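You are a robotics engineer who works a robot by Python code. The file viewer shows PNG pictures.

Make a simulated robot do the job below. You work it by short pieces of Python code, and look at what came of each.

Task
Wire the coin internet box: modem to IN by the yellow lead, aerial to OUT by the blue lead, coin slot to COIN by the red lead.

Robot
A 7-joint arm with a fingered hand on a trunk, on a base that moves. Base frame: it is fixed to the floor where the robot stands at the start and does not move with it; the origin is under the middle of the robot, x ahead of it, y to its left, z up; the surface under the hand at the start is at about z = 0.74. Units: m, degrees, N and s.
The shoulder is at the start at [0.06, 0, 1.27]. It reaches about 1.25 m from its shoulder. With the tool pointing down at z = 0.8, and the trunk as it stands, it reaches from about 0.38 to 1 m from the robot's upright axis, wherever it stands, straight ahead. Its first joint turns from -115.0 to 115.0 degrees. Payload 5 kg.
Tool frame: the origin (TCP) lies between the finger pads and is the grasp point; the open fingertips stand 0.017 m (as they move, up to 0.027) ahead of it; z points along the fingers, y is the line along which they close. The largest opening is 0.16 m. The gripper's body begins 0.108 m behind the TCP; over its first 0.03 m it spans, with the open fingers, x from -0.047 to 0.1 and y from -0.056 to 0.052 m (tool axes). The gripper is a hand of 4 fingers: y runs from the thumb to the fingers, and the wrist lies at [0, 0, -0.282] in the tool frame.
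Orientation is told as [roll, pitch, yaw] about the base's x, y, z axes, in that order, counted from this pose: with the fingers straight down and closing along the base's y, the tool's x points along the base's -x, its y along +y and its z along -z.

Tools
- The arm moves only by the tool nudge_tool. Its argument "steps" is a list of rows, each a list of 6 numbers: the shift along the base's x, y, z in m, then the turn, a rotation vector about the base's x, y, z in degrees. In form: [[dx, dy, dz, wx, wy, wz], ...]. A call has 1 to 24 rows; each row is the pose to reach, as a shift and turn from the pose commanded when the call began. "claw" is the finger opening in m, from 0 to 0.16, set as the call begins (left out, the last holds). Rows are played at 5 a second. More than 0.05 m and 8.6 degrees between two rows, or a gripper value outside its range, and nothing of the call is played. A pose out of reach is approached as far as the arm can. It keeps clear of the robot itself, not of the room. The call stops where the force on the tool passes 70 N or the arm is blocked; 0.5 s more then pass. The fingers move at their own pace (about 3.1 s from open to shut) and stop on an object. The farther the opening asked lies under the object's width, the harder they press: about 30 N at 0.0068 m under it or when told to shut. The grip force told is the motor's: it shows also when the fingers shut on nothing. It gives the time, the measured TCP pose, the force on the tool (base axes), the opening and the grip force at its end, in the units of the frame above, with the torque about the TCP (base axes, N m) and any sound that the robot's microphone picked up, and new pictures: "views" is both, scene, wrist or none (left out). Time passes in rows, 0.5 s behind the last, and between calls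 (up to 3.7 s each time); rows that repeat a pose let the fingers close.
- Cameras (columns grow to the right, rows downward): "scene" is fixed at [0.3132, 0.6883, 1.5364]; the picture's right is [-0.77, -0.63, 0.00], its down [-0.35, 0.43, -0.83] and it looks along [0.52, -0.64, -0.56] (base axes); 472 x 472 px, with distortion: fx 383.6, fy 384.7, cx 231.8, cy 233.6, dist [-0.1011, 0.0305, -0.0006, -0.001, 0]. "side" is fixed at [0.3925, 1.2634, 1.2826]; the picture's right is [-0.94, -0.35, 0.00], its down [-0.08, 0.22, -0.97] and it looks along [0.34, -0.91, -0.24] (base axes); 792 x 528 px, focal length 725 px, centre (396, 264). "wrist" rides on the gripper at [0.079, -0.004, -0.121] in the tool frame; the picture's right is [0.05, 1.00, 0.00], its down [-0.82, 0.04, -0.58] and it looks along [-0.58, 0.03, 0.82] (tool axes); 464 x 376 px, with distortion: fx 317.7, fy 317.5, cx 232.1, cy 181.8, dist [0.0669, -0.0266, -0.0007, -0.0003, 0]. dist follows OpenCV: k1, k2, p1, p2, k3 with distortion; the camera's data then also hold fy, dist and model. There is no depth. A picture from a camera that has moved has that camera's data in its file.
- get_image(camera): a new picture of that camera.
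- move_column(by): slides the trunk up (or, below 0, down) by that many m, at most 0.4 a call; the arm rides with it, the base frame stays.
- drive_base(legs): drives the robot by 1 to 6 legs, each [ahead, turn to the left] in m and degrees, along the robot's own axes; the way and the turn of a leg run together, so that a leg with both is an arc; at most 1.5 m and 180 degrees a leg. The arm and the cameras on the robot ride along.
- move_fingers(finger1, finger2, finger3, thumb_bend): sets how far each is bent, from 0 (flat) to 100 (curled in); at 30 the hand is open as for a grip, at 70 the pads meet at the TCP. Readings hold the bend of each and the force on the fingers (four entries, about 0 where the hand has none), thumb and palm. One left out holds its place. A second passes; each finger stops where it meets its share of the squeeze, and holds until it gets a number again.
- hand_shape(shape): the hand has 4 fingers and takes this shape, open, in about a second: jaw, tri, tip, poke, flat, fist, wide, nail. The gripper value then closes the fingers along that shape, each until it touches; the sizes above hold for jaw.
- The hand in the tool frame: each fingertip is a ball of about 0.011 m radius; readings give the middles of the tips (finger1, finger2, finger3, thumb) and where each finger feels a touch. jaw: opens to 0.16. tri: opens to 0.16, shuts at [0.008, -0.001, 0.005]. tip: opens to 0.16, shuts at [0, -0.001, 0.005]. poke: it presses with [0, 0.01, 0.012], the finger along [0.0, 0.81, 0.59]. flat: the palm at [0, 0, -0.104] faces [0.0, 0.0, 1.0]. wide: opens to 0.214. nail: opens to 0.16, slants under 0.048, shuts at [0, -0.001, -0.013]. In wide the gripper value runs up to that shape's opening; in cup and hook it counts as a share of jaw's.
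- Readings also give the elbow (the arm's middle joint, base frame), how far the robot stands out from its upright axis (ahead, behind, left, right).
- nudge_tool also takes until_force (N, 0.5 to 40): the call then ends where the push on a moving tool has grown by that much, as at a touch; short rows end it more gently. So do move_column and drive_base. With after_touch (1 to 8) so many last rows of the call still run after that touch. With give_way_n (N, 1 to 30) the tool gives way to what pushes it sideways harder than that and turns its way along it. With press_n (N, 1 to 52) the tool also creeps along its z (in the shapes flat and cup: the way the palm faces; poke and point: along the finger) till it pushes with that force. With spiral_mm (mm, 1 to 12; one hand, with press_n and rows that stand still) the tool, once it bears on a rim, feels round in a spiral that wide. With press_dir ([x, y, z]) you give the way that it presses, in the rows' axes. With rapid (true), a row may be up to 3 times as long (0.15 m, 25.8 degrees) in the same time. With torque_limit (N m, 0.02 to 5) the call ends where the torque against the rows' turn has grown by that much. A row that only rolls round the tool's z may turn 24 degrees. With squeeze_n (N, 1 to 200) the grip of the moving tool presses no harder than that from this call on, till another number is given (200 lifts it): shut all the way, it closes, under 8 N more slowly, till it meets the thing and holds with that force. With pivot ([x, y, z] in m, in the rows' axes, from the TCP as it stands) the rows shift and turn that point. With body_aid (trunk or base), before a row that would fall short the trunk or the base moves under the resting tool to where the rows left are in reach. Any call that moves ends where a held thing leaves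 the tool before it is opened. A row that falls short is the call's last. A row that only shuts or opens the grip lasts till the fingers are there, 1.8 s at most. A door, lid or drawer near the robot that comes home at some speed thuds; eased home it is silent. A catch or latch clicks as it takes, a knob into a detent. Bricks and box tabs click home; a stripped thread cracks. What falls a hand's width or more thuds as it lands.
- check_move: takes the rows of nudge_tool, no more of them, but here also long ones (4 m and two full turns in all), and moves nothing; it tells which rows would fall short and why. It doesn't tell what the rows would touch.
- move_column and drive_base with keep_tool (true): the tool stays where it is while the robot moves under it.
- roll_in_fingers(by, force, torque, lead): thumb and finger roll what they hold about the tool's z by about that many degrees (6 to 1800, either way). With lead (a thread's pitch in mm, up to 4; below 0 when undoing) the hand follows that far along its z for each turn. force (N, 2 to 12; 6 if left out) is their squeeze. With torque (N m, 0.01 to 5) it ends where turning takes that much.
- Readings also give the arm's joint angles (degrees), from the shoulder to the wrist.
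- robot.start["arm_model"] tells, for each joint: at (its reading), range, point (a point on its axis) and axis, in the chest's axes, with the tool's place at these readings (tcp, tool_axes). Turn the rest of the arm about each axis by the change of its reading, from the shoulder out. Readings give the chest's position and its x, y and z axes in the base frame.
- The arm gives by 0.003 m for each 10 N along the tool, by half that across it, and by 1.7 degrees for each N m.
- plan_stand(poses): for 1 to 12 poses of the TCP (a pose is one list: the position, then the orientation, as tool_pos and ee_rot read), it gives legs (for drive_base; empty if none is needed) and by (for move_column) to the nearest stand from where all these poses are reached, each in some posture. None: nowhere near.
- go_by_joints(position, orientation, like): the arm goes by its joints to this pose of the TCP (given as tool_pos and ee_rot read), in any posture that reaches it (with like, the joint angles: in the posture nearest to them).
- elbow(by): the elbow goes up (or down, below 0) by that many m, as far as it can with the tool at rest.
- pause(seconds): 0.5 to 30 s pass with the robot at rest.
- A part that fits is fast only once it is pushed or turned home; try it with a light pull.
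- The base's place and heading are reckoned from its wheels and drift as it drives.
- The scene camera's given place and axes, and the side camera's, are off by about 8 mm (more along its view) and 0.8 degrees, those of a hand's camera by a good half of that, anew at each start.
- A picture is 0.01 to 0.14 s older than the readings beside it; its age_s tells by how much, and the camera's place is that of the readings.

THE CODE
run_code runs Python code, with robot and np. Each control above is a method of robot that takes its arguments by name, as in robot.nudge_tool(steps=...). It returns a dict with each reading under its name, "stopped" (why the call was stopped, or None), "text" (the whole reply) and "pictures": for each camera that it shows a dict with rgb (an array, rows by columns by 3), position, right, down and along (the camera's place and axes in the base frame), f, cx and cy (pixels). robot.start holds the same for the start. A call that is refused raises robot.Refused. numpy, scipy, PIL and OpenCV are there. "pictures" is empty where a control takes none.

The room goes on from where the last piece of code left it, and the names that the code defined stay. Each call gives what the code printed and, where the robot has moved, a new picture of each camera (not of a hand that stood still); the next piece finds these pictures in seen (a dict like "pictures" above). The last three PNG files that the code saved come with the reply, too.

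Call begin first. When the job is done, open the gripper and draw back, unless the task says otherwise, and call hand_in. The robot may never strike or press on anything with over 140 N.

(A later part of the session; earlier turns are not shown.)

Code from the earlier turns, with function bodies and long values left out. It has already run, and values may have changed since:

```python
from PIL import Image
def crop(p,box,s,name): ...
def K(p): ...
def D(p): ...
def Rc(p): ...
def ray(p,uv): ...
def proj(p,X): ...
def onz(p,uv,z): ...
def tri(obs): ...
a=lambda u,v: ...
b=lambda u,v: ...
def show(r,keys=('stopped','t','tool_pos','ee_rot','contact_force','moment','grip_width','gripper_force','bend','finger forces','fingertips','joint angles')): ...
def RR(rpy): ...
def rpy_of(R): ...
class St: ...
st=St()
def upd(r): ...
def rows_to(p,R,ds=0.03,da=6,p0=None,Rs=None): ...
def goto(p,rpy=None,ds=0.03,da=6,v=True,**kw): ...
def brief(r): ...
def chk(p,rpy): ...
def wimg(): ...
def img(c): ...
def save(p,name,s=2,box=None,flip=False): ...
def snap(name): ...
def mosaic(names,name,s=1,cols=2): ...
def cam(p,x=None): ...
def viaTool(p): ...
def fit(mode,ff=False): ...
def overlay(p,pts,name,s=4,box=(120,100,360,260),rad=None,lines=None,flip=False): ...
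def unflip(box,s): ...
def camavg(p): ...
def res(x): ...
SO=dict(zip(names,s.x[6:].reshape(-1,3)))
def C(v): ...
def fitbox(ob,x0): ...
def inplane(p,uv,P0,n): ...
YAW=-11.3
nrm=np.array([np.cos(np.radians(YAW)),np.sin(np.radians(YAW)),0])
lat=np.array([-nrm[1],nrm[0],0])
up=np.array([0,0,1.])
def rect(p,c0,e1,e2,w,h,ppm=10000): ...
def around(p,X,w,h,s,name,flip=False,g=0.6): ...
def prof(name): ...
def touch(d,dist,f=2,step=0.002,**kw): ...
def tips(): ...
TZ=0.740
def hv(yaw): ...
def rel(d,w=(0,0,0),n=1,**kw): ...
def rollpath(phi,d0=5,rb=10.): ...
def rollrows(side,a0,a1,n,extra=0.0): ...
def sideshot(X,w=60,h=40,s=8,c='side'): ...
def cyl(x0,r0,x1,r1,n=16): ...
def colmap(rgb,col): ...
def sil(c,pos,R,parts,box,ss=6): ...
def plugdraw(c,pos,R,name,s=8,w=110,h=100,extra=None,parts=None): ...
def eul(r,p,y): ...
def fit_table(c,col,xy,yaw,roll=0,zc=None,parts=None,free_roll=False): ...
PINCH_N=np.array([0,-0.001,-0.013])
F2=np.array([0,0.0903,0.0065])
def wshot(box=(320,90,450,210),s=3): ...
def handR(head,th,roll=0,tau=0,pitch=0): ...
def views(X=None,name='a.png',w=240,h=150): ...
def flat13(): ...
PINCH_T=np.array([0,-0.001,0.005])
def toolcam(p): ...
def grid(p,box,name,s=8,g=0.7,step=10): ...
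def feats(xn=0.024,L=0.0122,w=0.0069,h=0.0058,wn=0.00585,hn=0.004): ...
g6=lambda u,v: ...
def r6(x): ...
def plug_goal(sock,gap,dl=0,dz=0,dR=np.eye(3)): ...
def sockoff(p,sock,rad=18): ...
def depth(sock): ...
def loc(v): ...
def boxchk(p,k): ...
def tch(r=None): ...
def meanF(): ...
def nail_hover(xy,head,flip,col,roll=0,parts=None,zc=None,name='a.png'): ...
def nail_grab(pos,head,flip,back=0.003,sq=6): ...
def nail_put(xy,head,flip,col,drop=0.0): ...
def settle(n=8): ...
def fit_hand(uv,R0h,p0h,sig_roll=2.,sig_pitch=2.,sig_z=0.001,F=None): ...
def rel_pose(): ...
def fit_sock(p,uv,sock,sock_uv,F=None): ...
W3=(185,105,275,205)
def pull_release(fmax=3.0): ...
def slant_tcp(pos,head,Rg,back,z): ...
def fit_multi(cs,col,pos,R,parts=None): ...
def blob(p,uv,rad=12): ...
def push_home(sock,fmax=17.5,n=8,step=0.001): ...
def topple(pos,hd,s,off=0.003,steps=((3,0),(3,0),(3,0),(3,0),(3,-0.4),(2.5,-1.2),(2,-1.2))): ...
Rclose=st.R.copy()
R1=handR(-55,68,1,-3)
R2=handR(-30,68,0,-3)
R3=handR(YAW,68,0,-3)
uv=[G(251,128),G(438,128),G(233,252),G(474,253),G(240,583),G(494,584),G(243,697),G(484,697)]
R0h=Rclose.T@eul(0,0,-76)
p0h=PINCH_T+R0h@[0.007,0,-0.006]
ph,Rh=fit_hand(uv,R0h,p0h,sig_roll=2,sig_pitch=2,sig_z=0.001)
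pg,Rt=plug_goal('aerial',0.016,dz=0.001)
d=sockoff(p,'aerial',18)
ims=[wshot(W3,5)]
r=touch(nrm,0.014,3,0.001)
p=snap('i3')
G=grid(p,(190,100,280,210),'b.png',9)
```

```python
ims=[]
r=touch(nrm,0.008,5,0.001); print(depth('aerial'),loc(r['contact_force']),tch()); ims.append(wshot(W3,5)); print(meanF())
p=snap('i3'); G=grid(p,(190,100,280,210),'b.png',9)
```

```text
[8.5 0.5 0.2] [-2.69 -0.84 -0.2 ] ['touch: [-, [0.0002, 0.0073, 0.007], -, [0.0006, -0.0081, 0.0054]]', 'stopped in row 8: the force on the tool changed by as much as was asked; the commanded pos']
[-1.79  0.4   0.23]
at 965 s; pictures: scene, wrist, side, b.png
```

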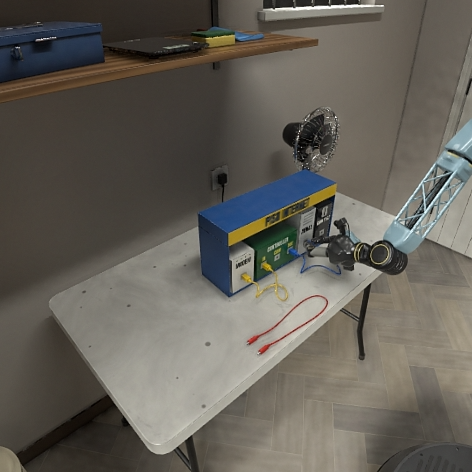

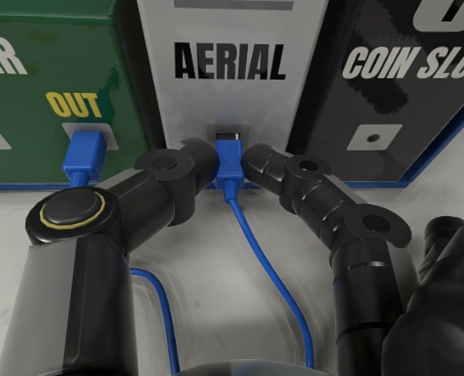

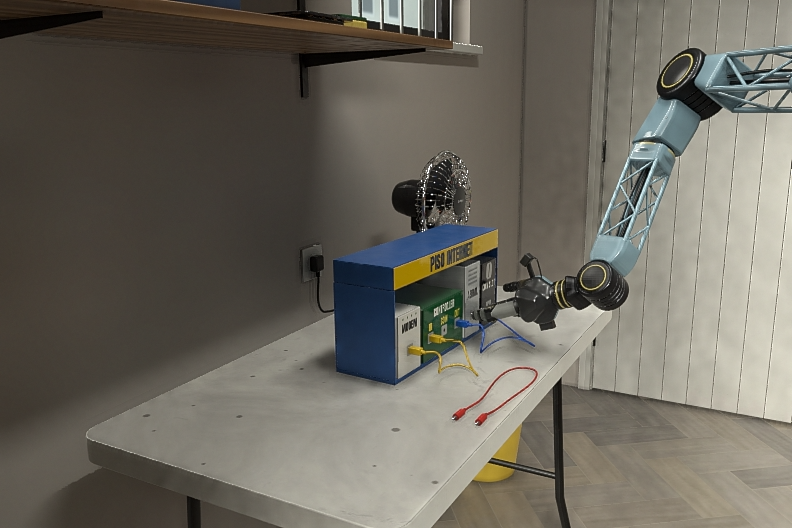

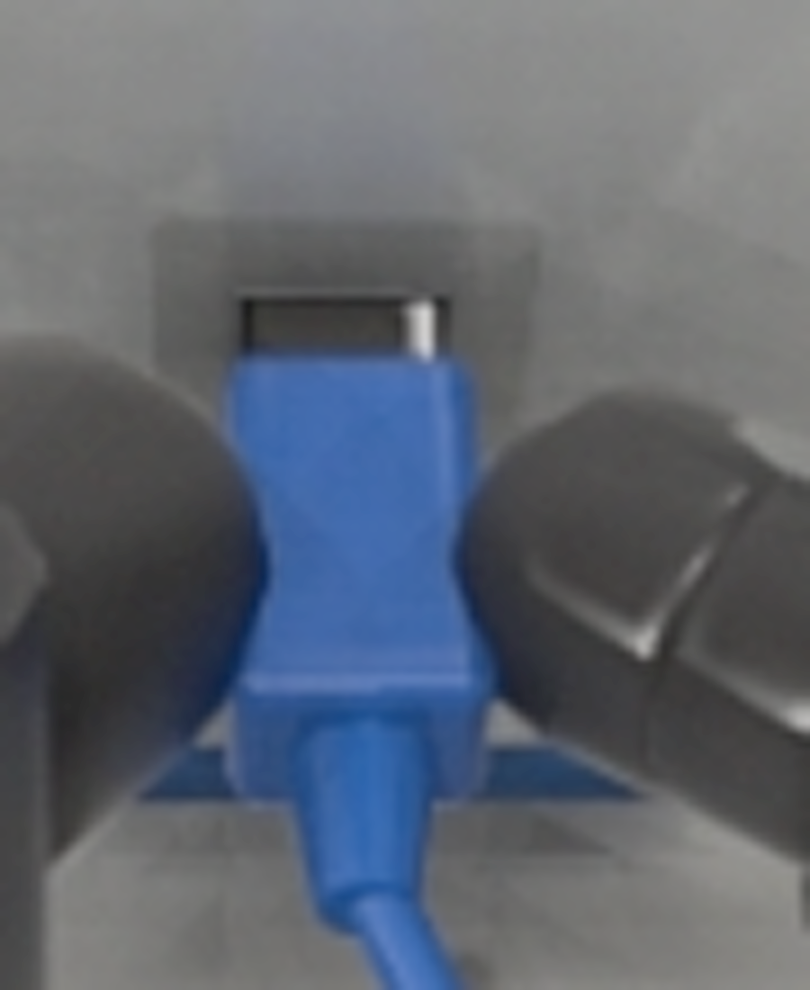

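```python
ims=[wshot(W3,4)]
rel(-nrm*0.0007)
upd(robot.nudge_tool(steps=[[0]*6]*4,claw=0.022)); print(st.r['finger forces'],st.r['bend']); ims.append(wshot(W3,4))
rel(-up*0.0055+nrm*0.0005,n=3); ims.append(wshot(W3,4))
p=snap('i4'); G=grid(p,(190,100,280,210),'b.png',9); mosaic(ims,'a.png',1,3)
P=st.p+st.R@PINCH_T; print('pinch rel socket',loc((P-SO['aerial'])*1000))
```

```text
[0.1, 0.1, 0.0, 0.0, 0.0, 0.0] [2.0, 64.0, 4.0, 65.0]
pinch rel socket [-22.82   1.25   0.41]
at 968 s; pictures: scene, wrist, side, b.png, a.png
```

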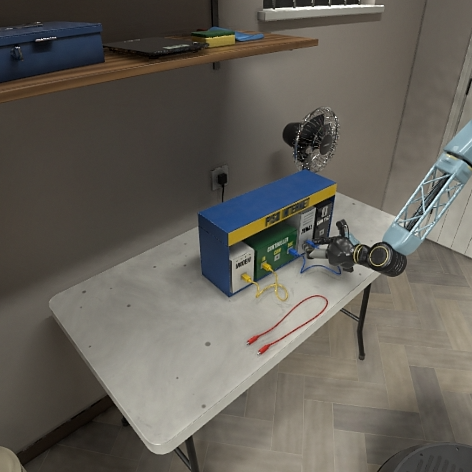

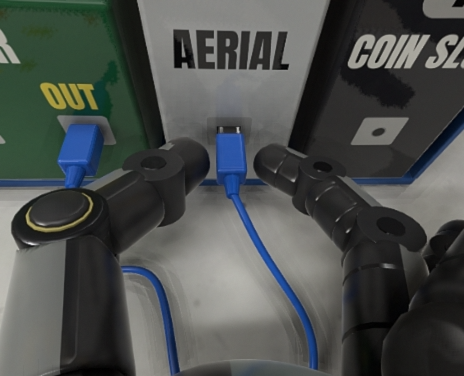

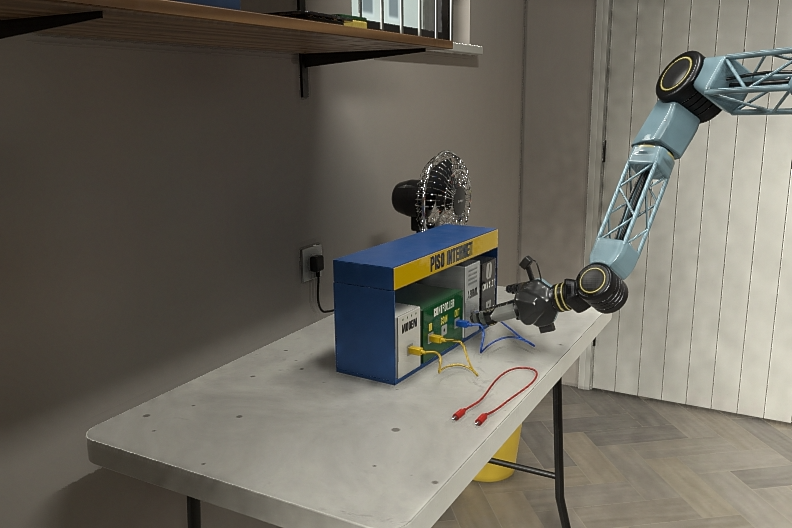

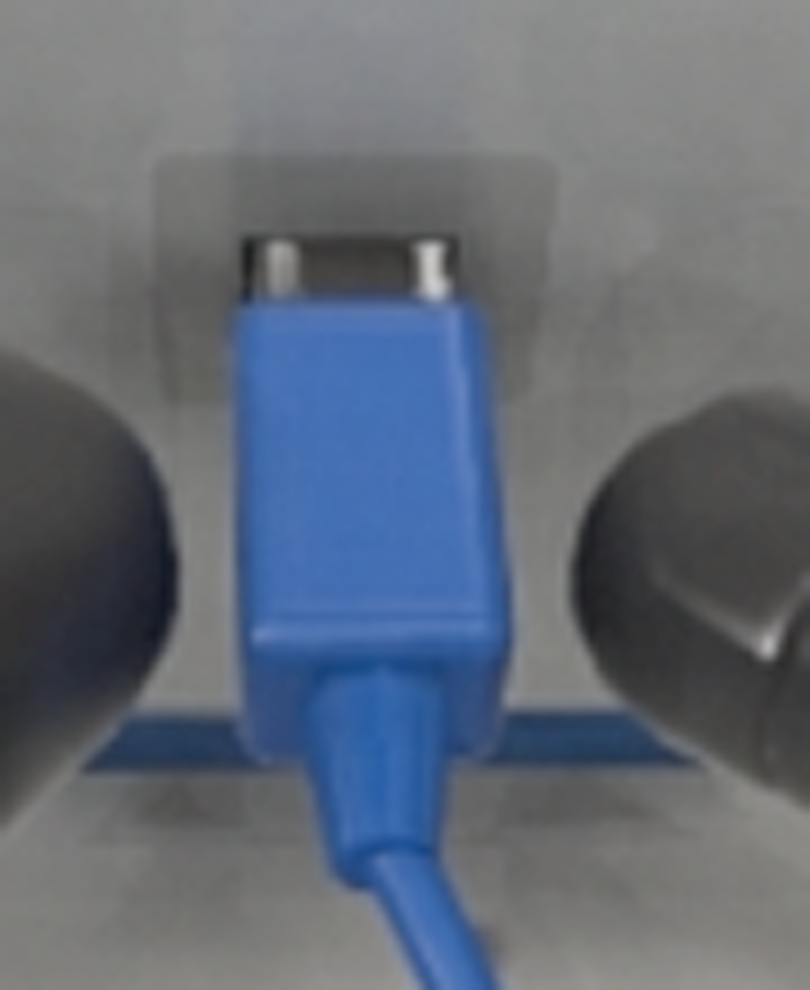

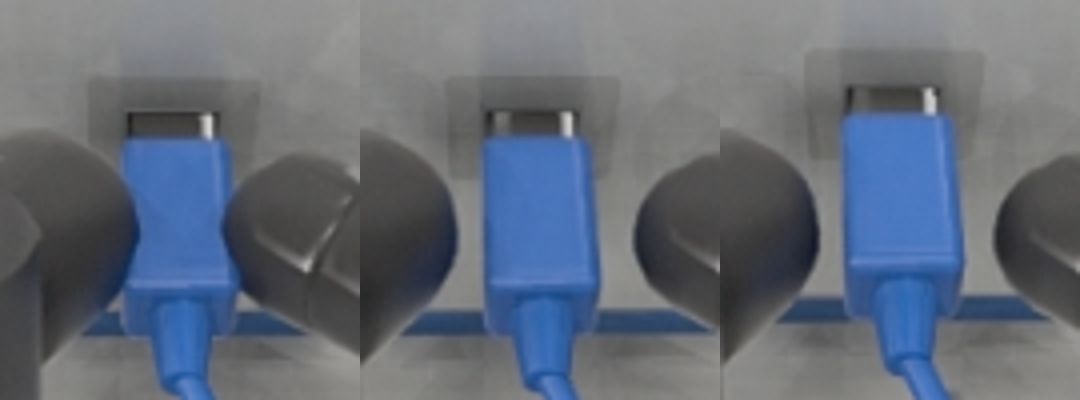

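```python
upd(robot.nudge_tool(steps=[[0]*6]*5,claw=0.0,squeeze_n=8)); print(st.r['finger forces'],st.r['bend'])
upd(robot.nudge_tool(steps=[[0]*6]*4,claw=0.0,squeeze_n=32)); print(st.r['finger forces'],st.r['bend'])
flat13(); print(st.r['finger forces'],st.r['bend']); f=meanF(); print(f)
if abs(f[1])>1.2 or abs(f[2])>1.2:
    rel((lat*f[1]+up*f[2])*0.0004); print(meanF())
ph=ph+Rh[:,2]*0.0055
ims=[wshot(W3,4)]
r=touch(nrm,0.007,12,0.001); print(depth('aerial'),loc(r['contact_force']),tch()); print(meanF()); ims.append(wshot(W3,4)); mosaic(ims,'b.png',1,2)
if not any('heard' in l for l in tch(r)): push_home('aerial')
```

```text
[0.1, 7.3, 0.1, 0.0, 7.9, 0.0] [24.0, 67.0, 21.0, 67.0]
[0.0, 25.7, 0.0, 0.0, 26.1, 0.1] [26.0, 68.0, 26.0, 67.0]
[0.0, 25.6, 0.0, 0.1, 26.2, 0.0] [2.0, 68.0, 0.0, 67.0]
[2.99 0.44 0.05]
[13.  -0.1 -0.4] [-10.16   0.32   0.2 ] ['touch: [-, [-0.0002, 0.0081, 0.0048], -, [0.0005, -0.0068, 0.004]]']
[-9.65  0.18  0.03]
[13.4 -0.  -0.8] [-10.67   0.27   0.2 ] []
[13.  -0.3 -0.5] [-12.39   1.35   0.43] []
[15.6  0.4 -0.3] [-11.59   0.35  -0.48] []
[16.1  0.7 -1.3] [-11.74   1.25   0.25] []
[16.9  0.7 -0.7] [-11.81   0.19   0.63] ['heard: snap']
at 980 s; pictures: scene, wrist, side, b.png, a.png
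```

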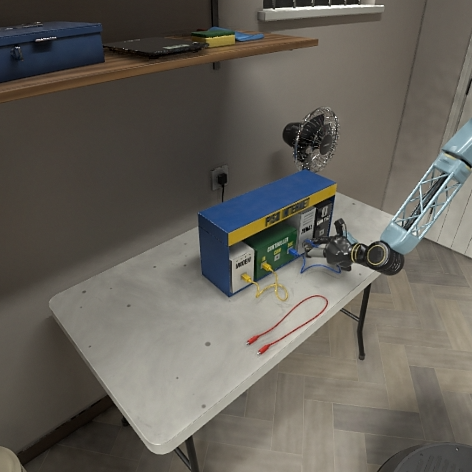

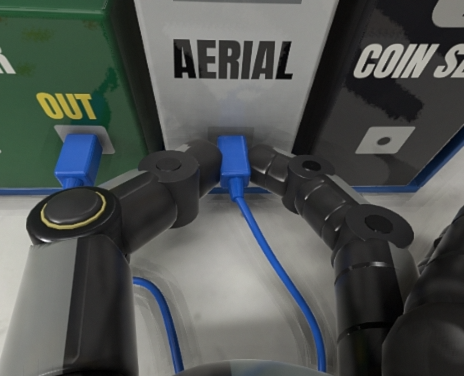

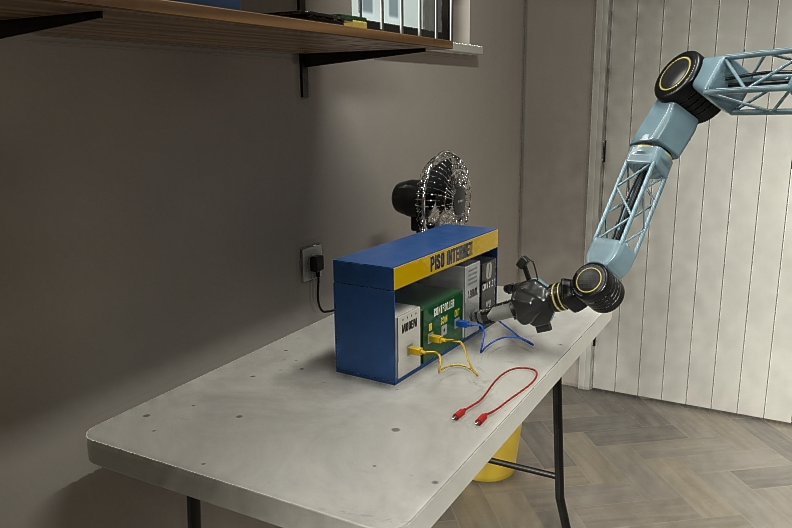

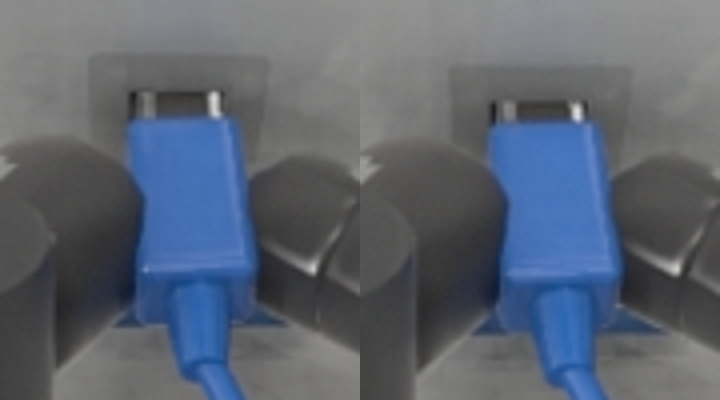

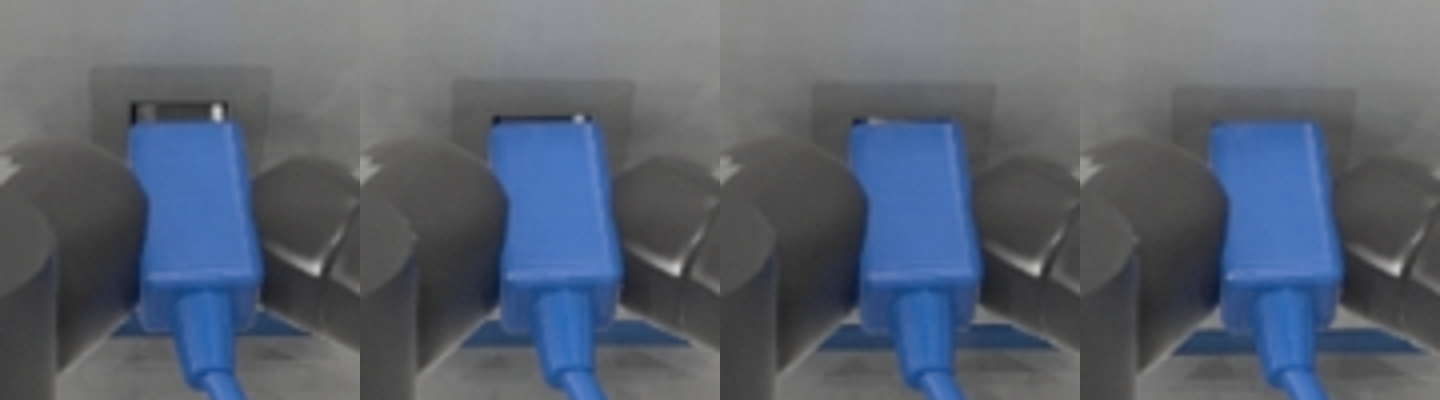

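```python
push_home('aerial',fmax=13.5,n=2)
import shutil; shutil.copy('a.png','b.png')
pull_release(); show(st.r)
```

```text
[17.   0.5 -0.8] [-15.49  -0.43   1.16] []
-0.1 [-12.8   -0.17   0.99] []
-0.2 [-8.65  0.01  0.13] []
-0.2 [-7.19  0.24  0.01] []
-0.2 [-5.77  0.89  0.08] []
-0.3 [-4.    0.43 -0.17] []
-0.7 [-2.49  1.17 -0.12] []
-0.8 [-1.09  1.03 -0.25] []
-1.1 [2.33 0.6  0.28] []
-2.6 [6.02 1.31 0.08] []
[ 0.69  0.87 -0.02]
[0.1, 0.0, 0.1, 0.0, 2.5, 0.0] ['mean force: [-1.45, 0.46, 0.13]', 'touch: [-, -, -, [0.0075, -0.0313, 0.0185]]']
stopped: None | t: 997.0 | tool_pos: [0.698, -0.2495, 0.9129] | ee_rot: [-2.1, 69.4, 164.0] | contact_force: [0.3, 0.9, 0.0] | moment: [-0.03, -0.02, 0.02] | grip_width: 0.027 | gripper_force: 0.1 | bend: [0.0, 63.0, 2.0, 64.0] | finger forces: [0.1, 0.0, 0.0, 0.0, 0.0, 0.1] | fingertips: [[0.03, 0.1247, -0.0148], [-0.0001, 0.0243, 0.0068], [-0.0304, 0.1225, -0.0127], [0.0003, -0.0262, 0.0049]] | joint angles: [60.9, 73.9, 33.6, 126.9, -17.7, -70.3, 52.1]
at 997 s; pictures: scene, wrist, side, b.png, a.png
```

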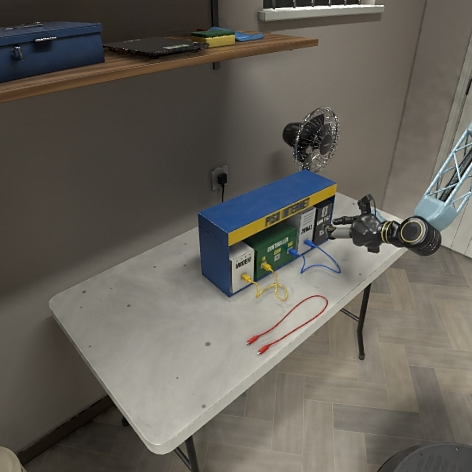

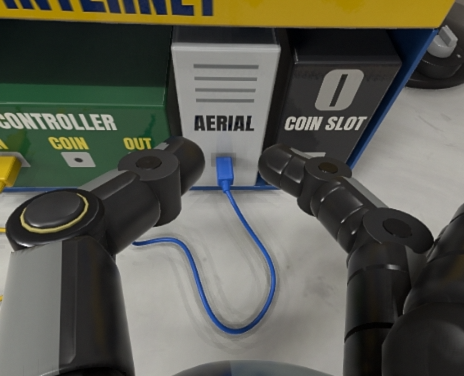

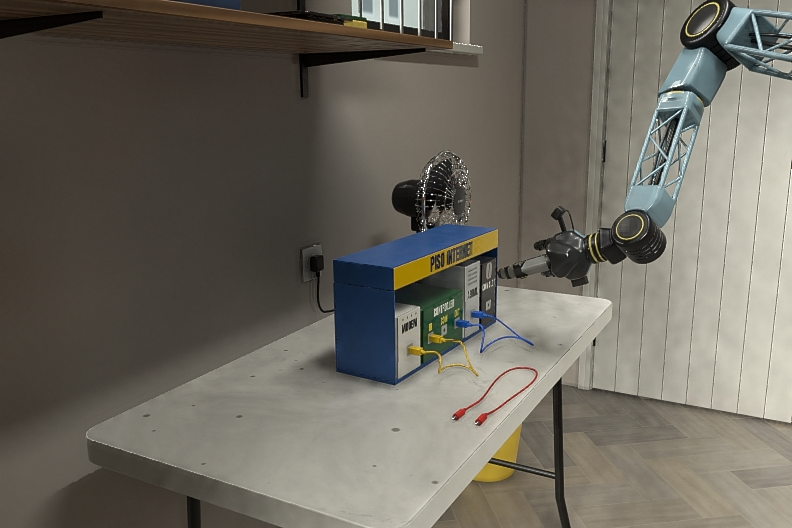

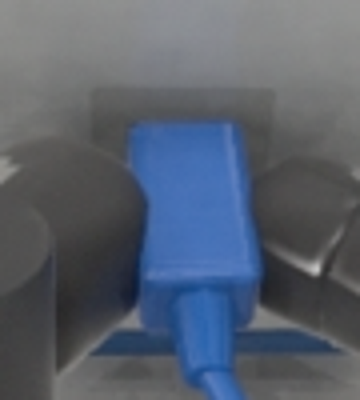

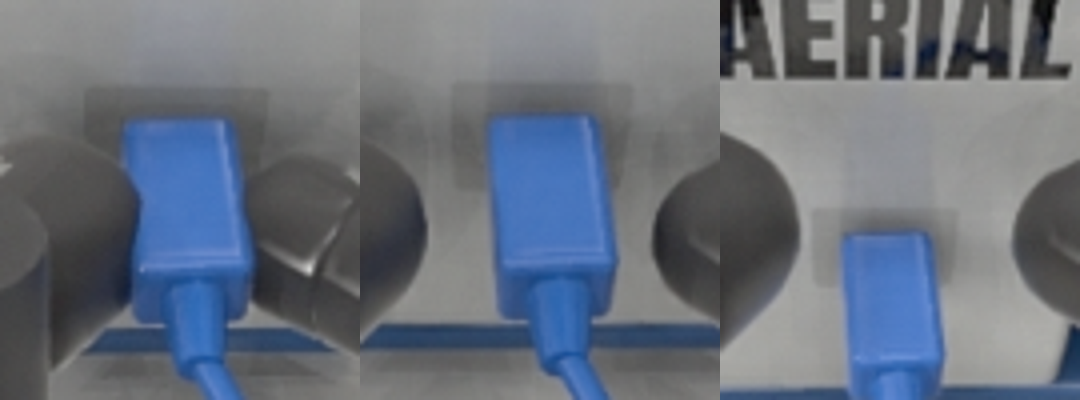

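```python
Rv=handR(YAW,45,0,0); M=(SO['out']+SO['aerial'])/2
goto(M-nrm*0.10+up*0.09,Rv,ds=0.015,da=4,claw=0.10)
goto(M-nrm*0.065+up*0.035,Rv,ds=0.01); p=snap('v1')
print(C(p)['position'], loc(C(p)['position']-M))
u1=proj(C(p),SO['out'])[0]; u2=proj(C(p),SO['aerial'])[0]
def cr(p,u,w=70,h=80,s=9,dy=15,g=0.7):
    box=(int(u[0]-w/2),int(u[1]-h/2+dy),int(u[0]+w/2),int(u[1]+h/2+dy)); im=Image.fromarray((255*(p['rgb']/255.)**g).astype(np.uint8)).crop(box); return np.array(im.resize((w*s,h*s),Image.BICUBIC))
mosaic([cr(p,u1),cr(p,u2)],'a.png',1,2)
```

```text
stopped: None | t: 998.8 | tool_pos: [0.6972, -0.2141, 0.8887] | ee_rot: [0.0, 45.2, 168.5] | contact_force: [0.6, 0.7, -0.1] | grip_width: 0.0973 | gripper_force: 0.0 | joint angles: [52.5, 62.2, 33.5, 125.7, 7.5, -44.4, 47.8] | elbow: [0.3598, -0.3494, 1.4927]
stopped: None | t: 1000.6 | tool_pos: [0.734, -0.2209, 0.8341] | ee_rot: [0.1, 45.1, 168.5] | contact_force: [0.3, 0.6, 0.0] | grip_width: 0.0974 | gripper_force: 0.1 | joint angles: [49.7, 68.8, 31.8, 117.6, 6.6, -43.2, 47.1] | elbow: [0.3885, -0.3496, 1.4314]
[ 0.7047 -0.2079  0.9896] [-0.09  0.01  0.19]
at 1001 s; pictures: scene, wrist, side, a.png
```

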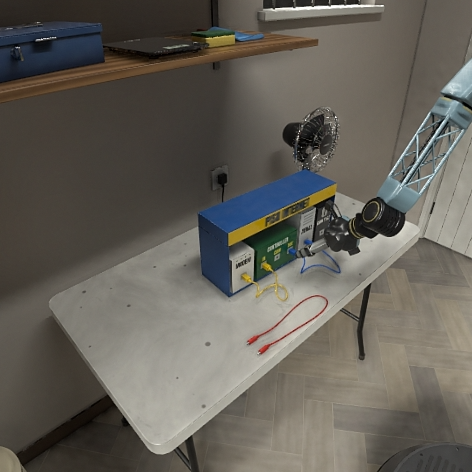

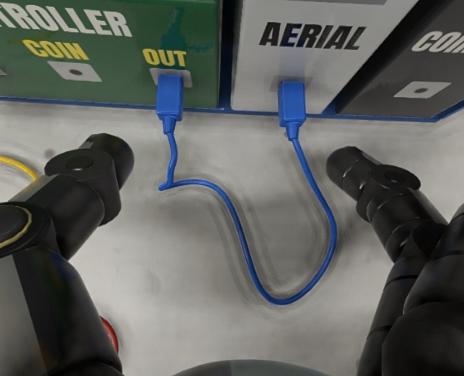

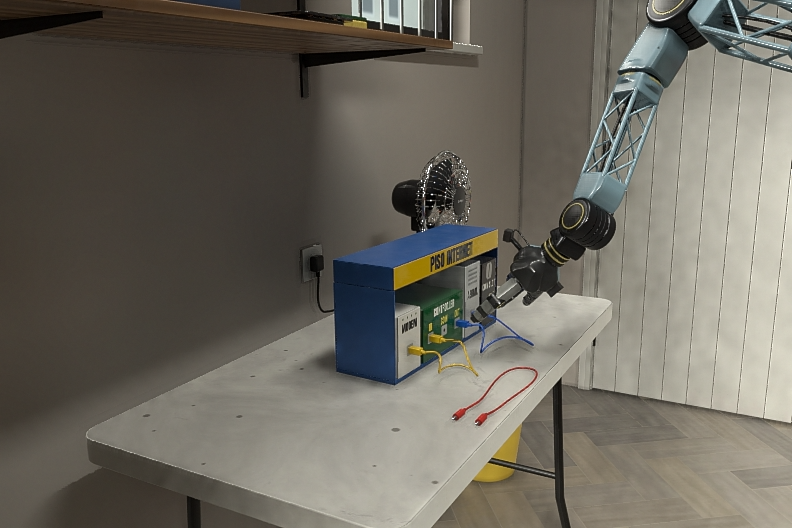

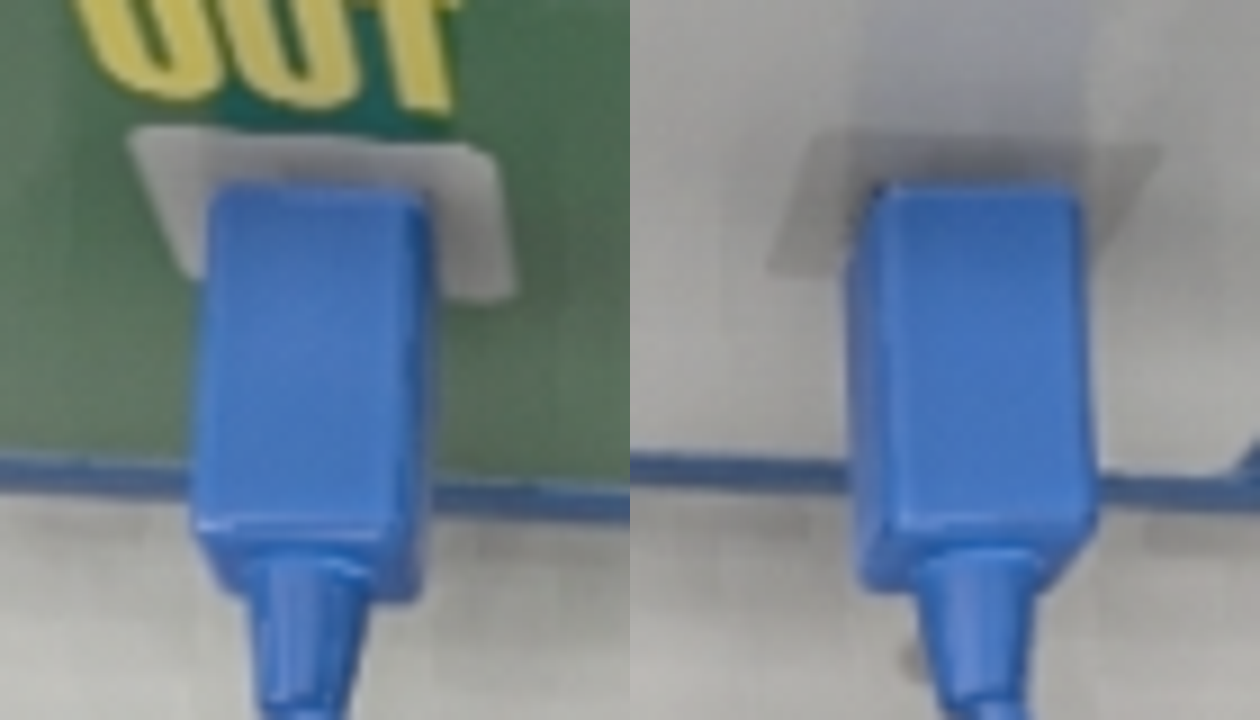

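```python
goto(M-nrm*0.16+up*0.15,Rv,ds=0.02,v=False)
goto([0.60,-0.15,0.96],[0,0,175],ds=0.02,da=6,v=False)
goto([0.58,-0.02,0.94],[0,0,-97],ds=0.02,da=7,v=False)
goto([0.62,0.16,0.86],[0,0,-97],ds=0.02,claw=0.16,squeeze_n=200)
p=snap('r0'); save(p,'a.png',2); print(tips())
```

```text
stopped: None | t: 1011.3 | tool_pos: [0.6198, 0.1611, 0.8588] | ee_rot: [0.1, 0.0, -97.1] | contact_force: [0.1, 0.2, -0.2] | grip_width: 0.1599 | gripper_force: 0.1 | joint angles: [-18.7, 50.8, -3.2, 113.3, 8.8, 16.0, 15.4] | elbow: [0.4533, 0.1294, 1.5681]
[[0.7472 0.1751 0.8742]
 [0.7097 0.1497 0.8511]
 [0.7376 0.1155 0.872 ]
 [0.5279 0.1724 0.8542]]
at 1012 s; pictures: scene, wrist, side, a.png
```

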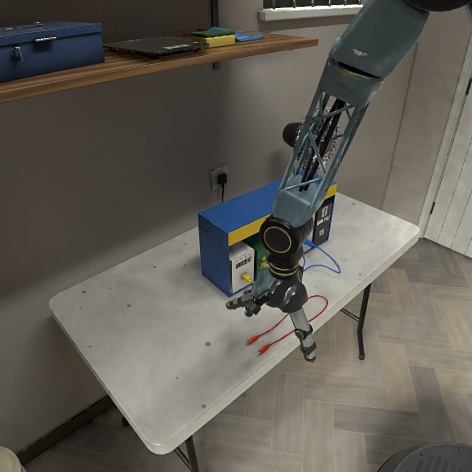

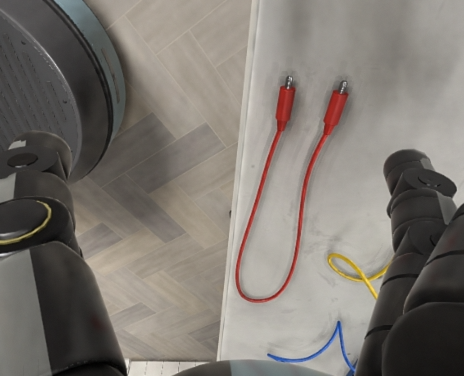

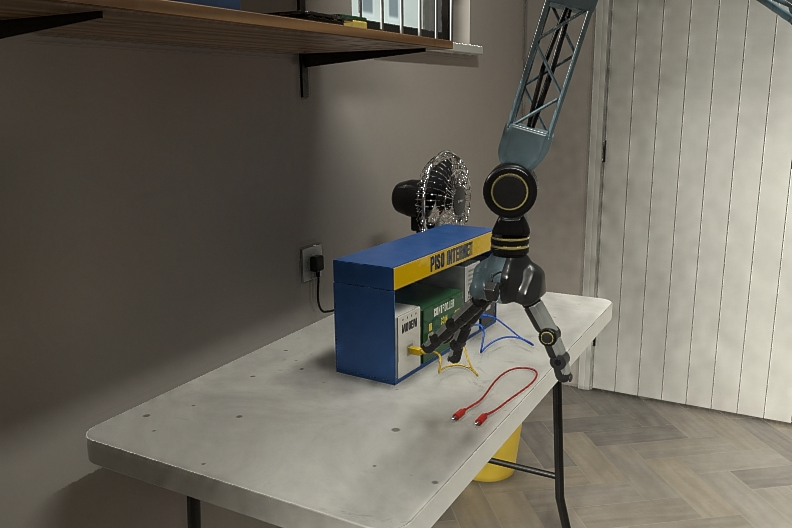

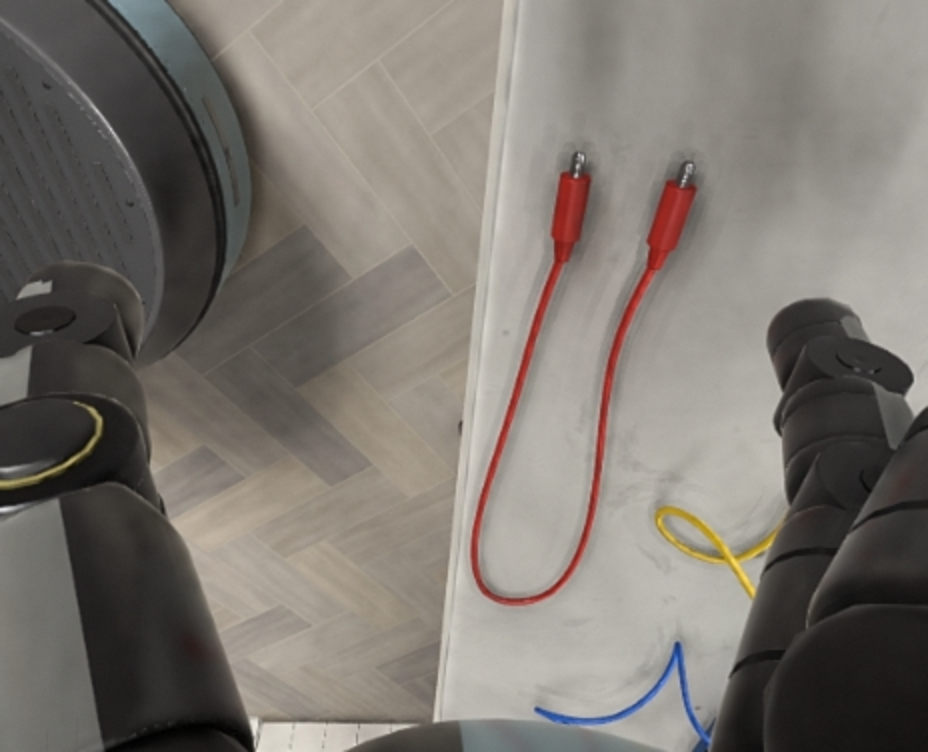

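```python
RB=cyl(-0.013,0.006,0.013,0.006); RRf=cyl(-0.022,0.0025,-0.013,0.0042); RT=cyl(0.013,0.00275,0.022,0.00275)
RP=[RB,RRf]
def fit_red(c,xy,hd): return fit_table(c,'r',xy,hd,parts=RP,zc=TZ+0.006)
c=C('r0')
r1p,_,x1,e1=fit_red(c,(0.704,0.142),80); r2p,_,x2,e2=fit_red(c,(0.6645,0.148),84); print(r1p,x1,e1,r2p,x2,e2)
pts=[(279,133),(268,170),(254,212),(240,255),(238,285),(247,299),(265,299),(287,284),(298,240),(304,185),(314,155),(326,136)]
Q=np.array([onz(c,q,TZ+0.002) for q in pts]); print(Q.round(3),np.linalg.norm(np.diff(Q,axis=0),axis=1).sum())
mid=(r1p+r2p)/2+hv(82)*0.001; Rg=RR([0,0,-98]); t=mid-Rg@F2; t[2]=TZ+0.011+0.0065+0.03
goto(t,Rg,ds=0.015); p=snap('r1'); print(tips())
r1p,R,x1,e1=fit_red(C(p),r1p[:2],x1[2]); r2p,R2,x2,e2=fit_red(C(p),r2p[:2],x2[2]); print(r1p,x1,e1,r2p,x2,e2)
plugdraw(C(p),r2p,R2,'a.png',parts=[(q,(0,255,0)) for q in RP+[RT]])
```

```text
[0.7042 0.1384 0.746 ] [704.2253 138.3599  78.857 ] 639.2933959960938 [0.6635 0.1452 0.746 ] [663.5424 145.2073  82.267 ] 675.6109008789062
[[ 0.66   0.118  0.742]
 [ 0.651  0.08   0.742]
 [ 0.636  0.029  0.742]
 [ 0.618 -0.036  0.742]
 [ 0.613 -0.091  0.742]
 [ 0.623 -0.121  0.742]
 [ 0.646 -0.122  0.742]
 [ 0.674 -0.094  0.742]
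 [ 0.684 -0.016  0.742]
 [ 0.686  0.06   0.742]
 [ 0.693  0.094  0.742]
 [ 0.701  0.112  0.742]] 0.51896349678623
stopped: None | t: 1013.4 | tool_pos: [0.595, 0.1529, 0.7871] | ee_rot: [0.0, 0.1, -97.6] | contact_force: [-0.2, -0.8, -0.2] | grip_width: 0.1599 | gripper_force: 0.1 | joint angles: [-17.5, 57.7, -1.6, 113.8, 9.3, 8.5, 15.0] | elbow: [0.4869, 0.1331, 1.5198]
[[0.7226 0.1663 0.802 ]
 [0.6848 0.1412 0.779 ]
 [0.7124 0.1067 0.7997]
 [0.5032 0.1655 0.7827]]
[0.704  0.1397 0.746 ] [703.9691 139.679   77.4664] 462.60748291015625 [0.6635 0.1453 0.746 ] [663.4665 145.2823  82.2829] 242.17410278320312
at 1014 s; pictures: scene, wrist, side, a.png
```

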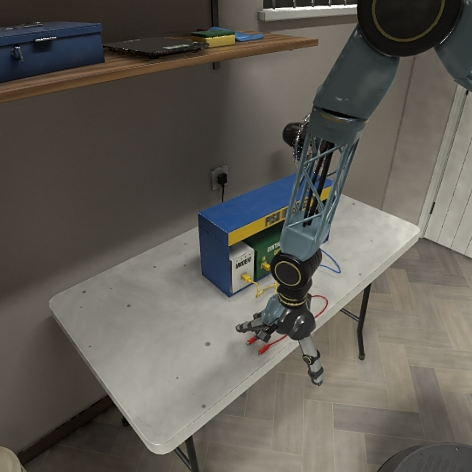

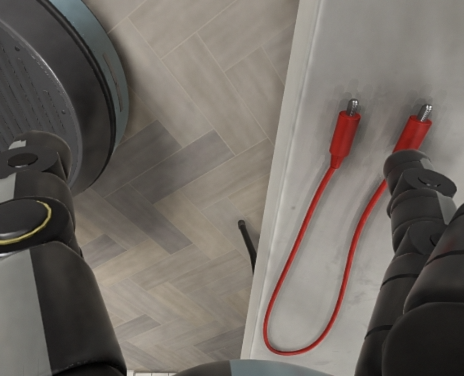

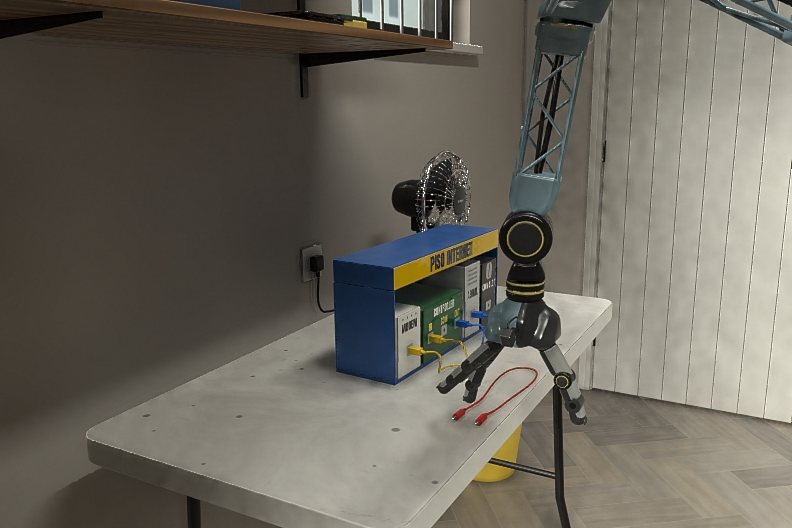

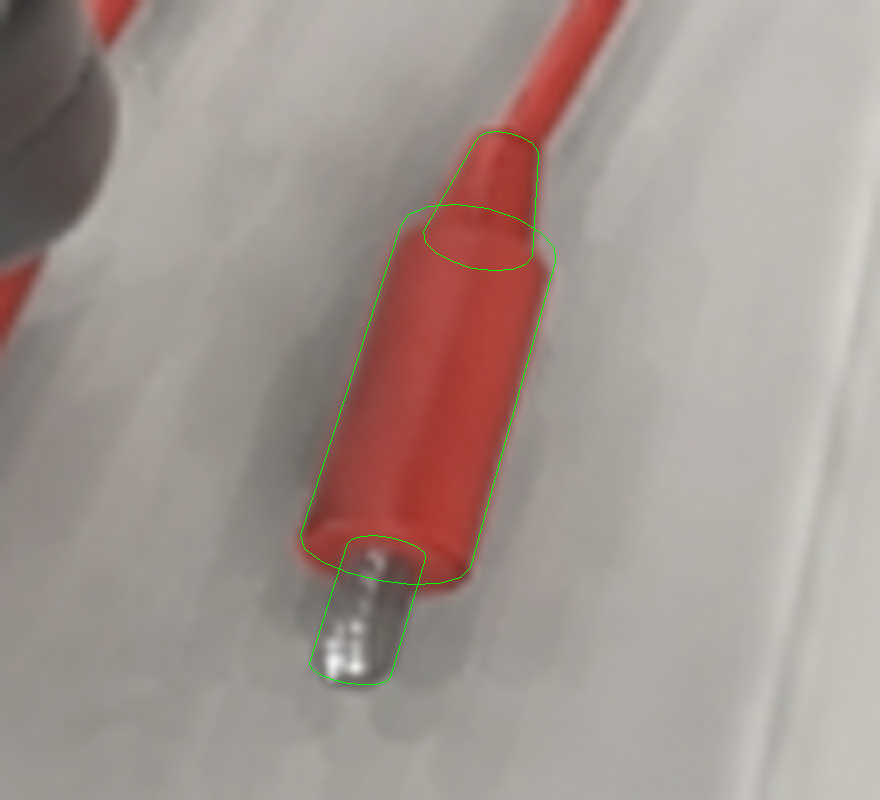

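```python
mid=(r1p+r2p)/2+hv(82)*0.0+hv(-8)*0.0005
e=mid-tips()[1]; e[2]=0; print(e)
rel(e+[0,0,-0.02],n=4)
r=touch([0,0,-1],0.014,2,0.001); print(tips()[1],r['finger forces'],tch()[:1]); Wb=(300,100,464,260); ims=[wshot(Wb,2)]
rel([0,0,0.0012])
for i in range(3):
    r=rel(hv(-10)*0.016,n=4); print(tips()[1],r['finger forces'],r['contact_force']); ims.append(wshot(Wb,2))
rel(-hv(-10)*0.004+up*0.002); rel(up*0.04,n=4); mosaic(ims,'a.png',1,4); p=snap('r2')
```

```text
[-0.0006  0.0012  0.    ]
[0.6847 0.1445 0.7487] [0.0, 1.0, 0.1, 0.0, 0.0, 0.0] ['touch: [-, [0.0002, 0.0901, 0.0165], -, -]']
[0.6984 0.1415 0.7504] [0.0, 0.3, 0.0, 0.0, 0.0, 0.0] [-0.8, -0.7, -0.3]
[0.7151 0.1384 0.7503] [0.1, 0.5, 0.1, 0.1, 0.0, 0.0] [0.1, -0.3, 0.8]
[0.7293 0.1341 0.7512] [0.1, 0.0, 0.0, 0.0, 0.0, 0.1] [0.2, 0.2, 0.2]
at 1025 s; pictures: scene, wrist, side, a.png
```

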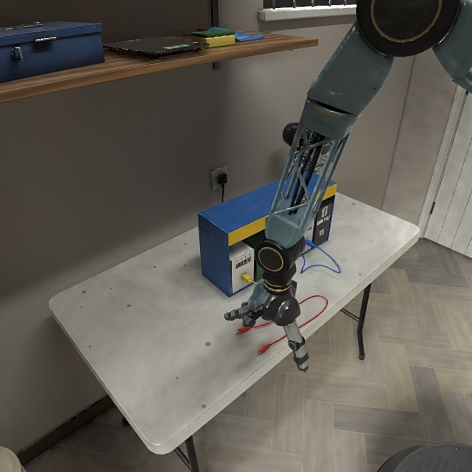

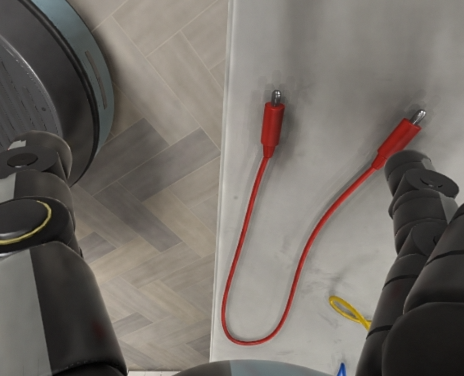

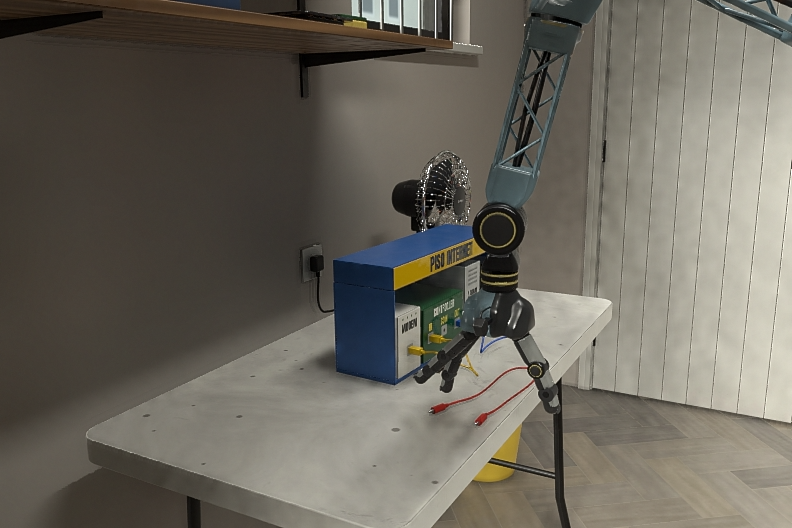

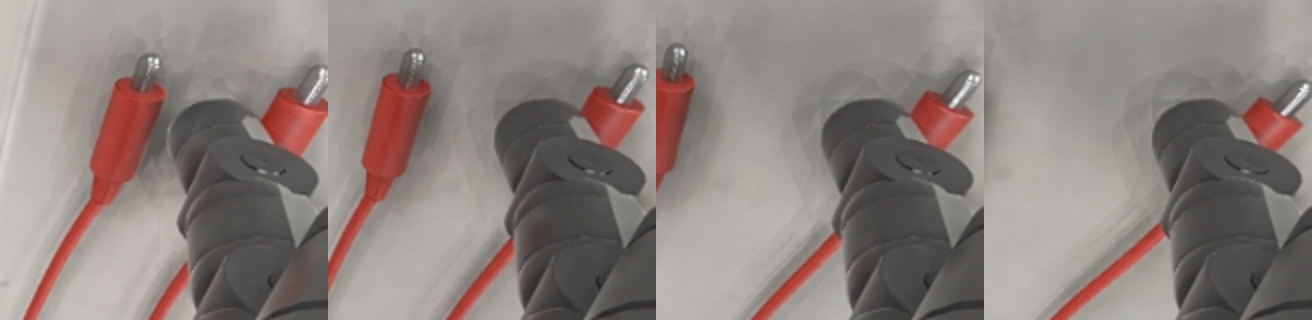

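```python
c=C('r2'); r1p,R,x1,e1=fit_red(c,onz(c,(400,137),0.746)[:2],58); print(r1p,x1,e1)
goto([0.66,0.17,0.83],[0,0,-110],v=False,ds=0.02)
upd(robot.hand_shape(shape='nail')); upd(robot.nudge_tool(steps=[[0]*6]*8,claw=0.026))
hd=x1[2]
goto([r1p[0]-0.025,r1p[1]+0.025,0.80],[0,0,hd-180],ds=0.012,v=False); p=snap('r3'); print(tips())
r1p,R,x1,e1=fit_red(C(p),r1p[:2],hd); print(r1p,x1,e1); hd=x1[2]
Rg=RR([0,0,hd+180]); T=r1p-Rg@PINCH_N+np.array(st.r['fingertips'])@Rg.T; print('tips at grasp',T)
corner=np.array([0.861,0.045,0.75])-lat*0.0089; print('corner',corner,np.linalg.norm((T-corner)[:,:2],axis=1))
save(p,'a.png',2)
```

```text
[0.7441 0.128  0.746 ] [744.0913 127.9838  60.6066] 245.10153198242188
[[0.84   0.121  0.8132]
 [0.738  0.143  0.8127]
 [0.8129 0.0671 0.8159]
 [0.6958 0.167  0.8153]]
[0.7448 0.1273 0.746 ] [744.8363 127.3153  61.6434] 69.14400482177734
tips at grasp [[0.8678 0.0953 0.7456]
 [0.7655 0.1159 0.7445]
 [0.8413 0.041  0.7482]
 [0.7229 0.1394 0.7469]]
corner [0.8593 0.0363 0.75  ] [0.0596 0.123  0.0185 0.1709]
at 1034 s; pictures: scene, wrist, side, a.png
```

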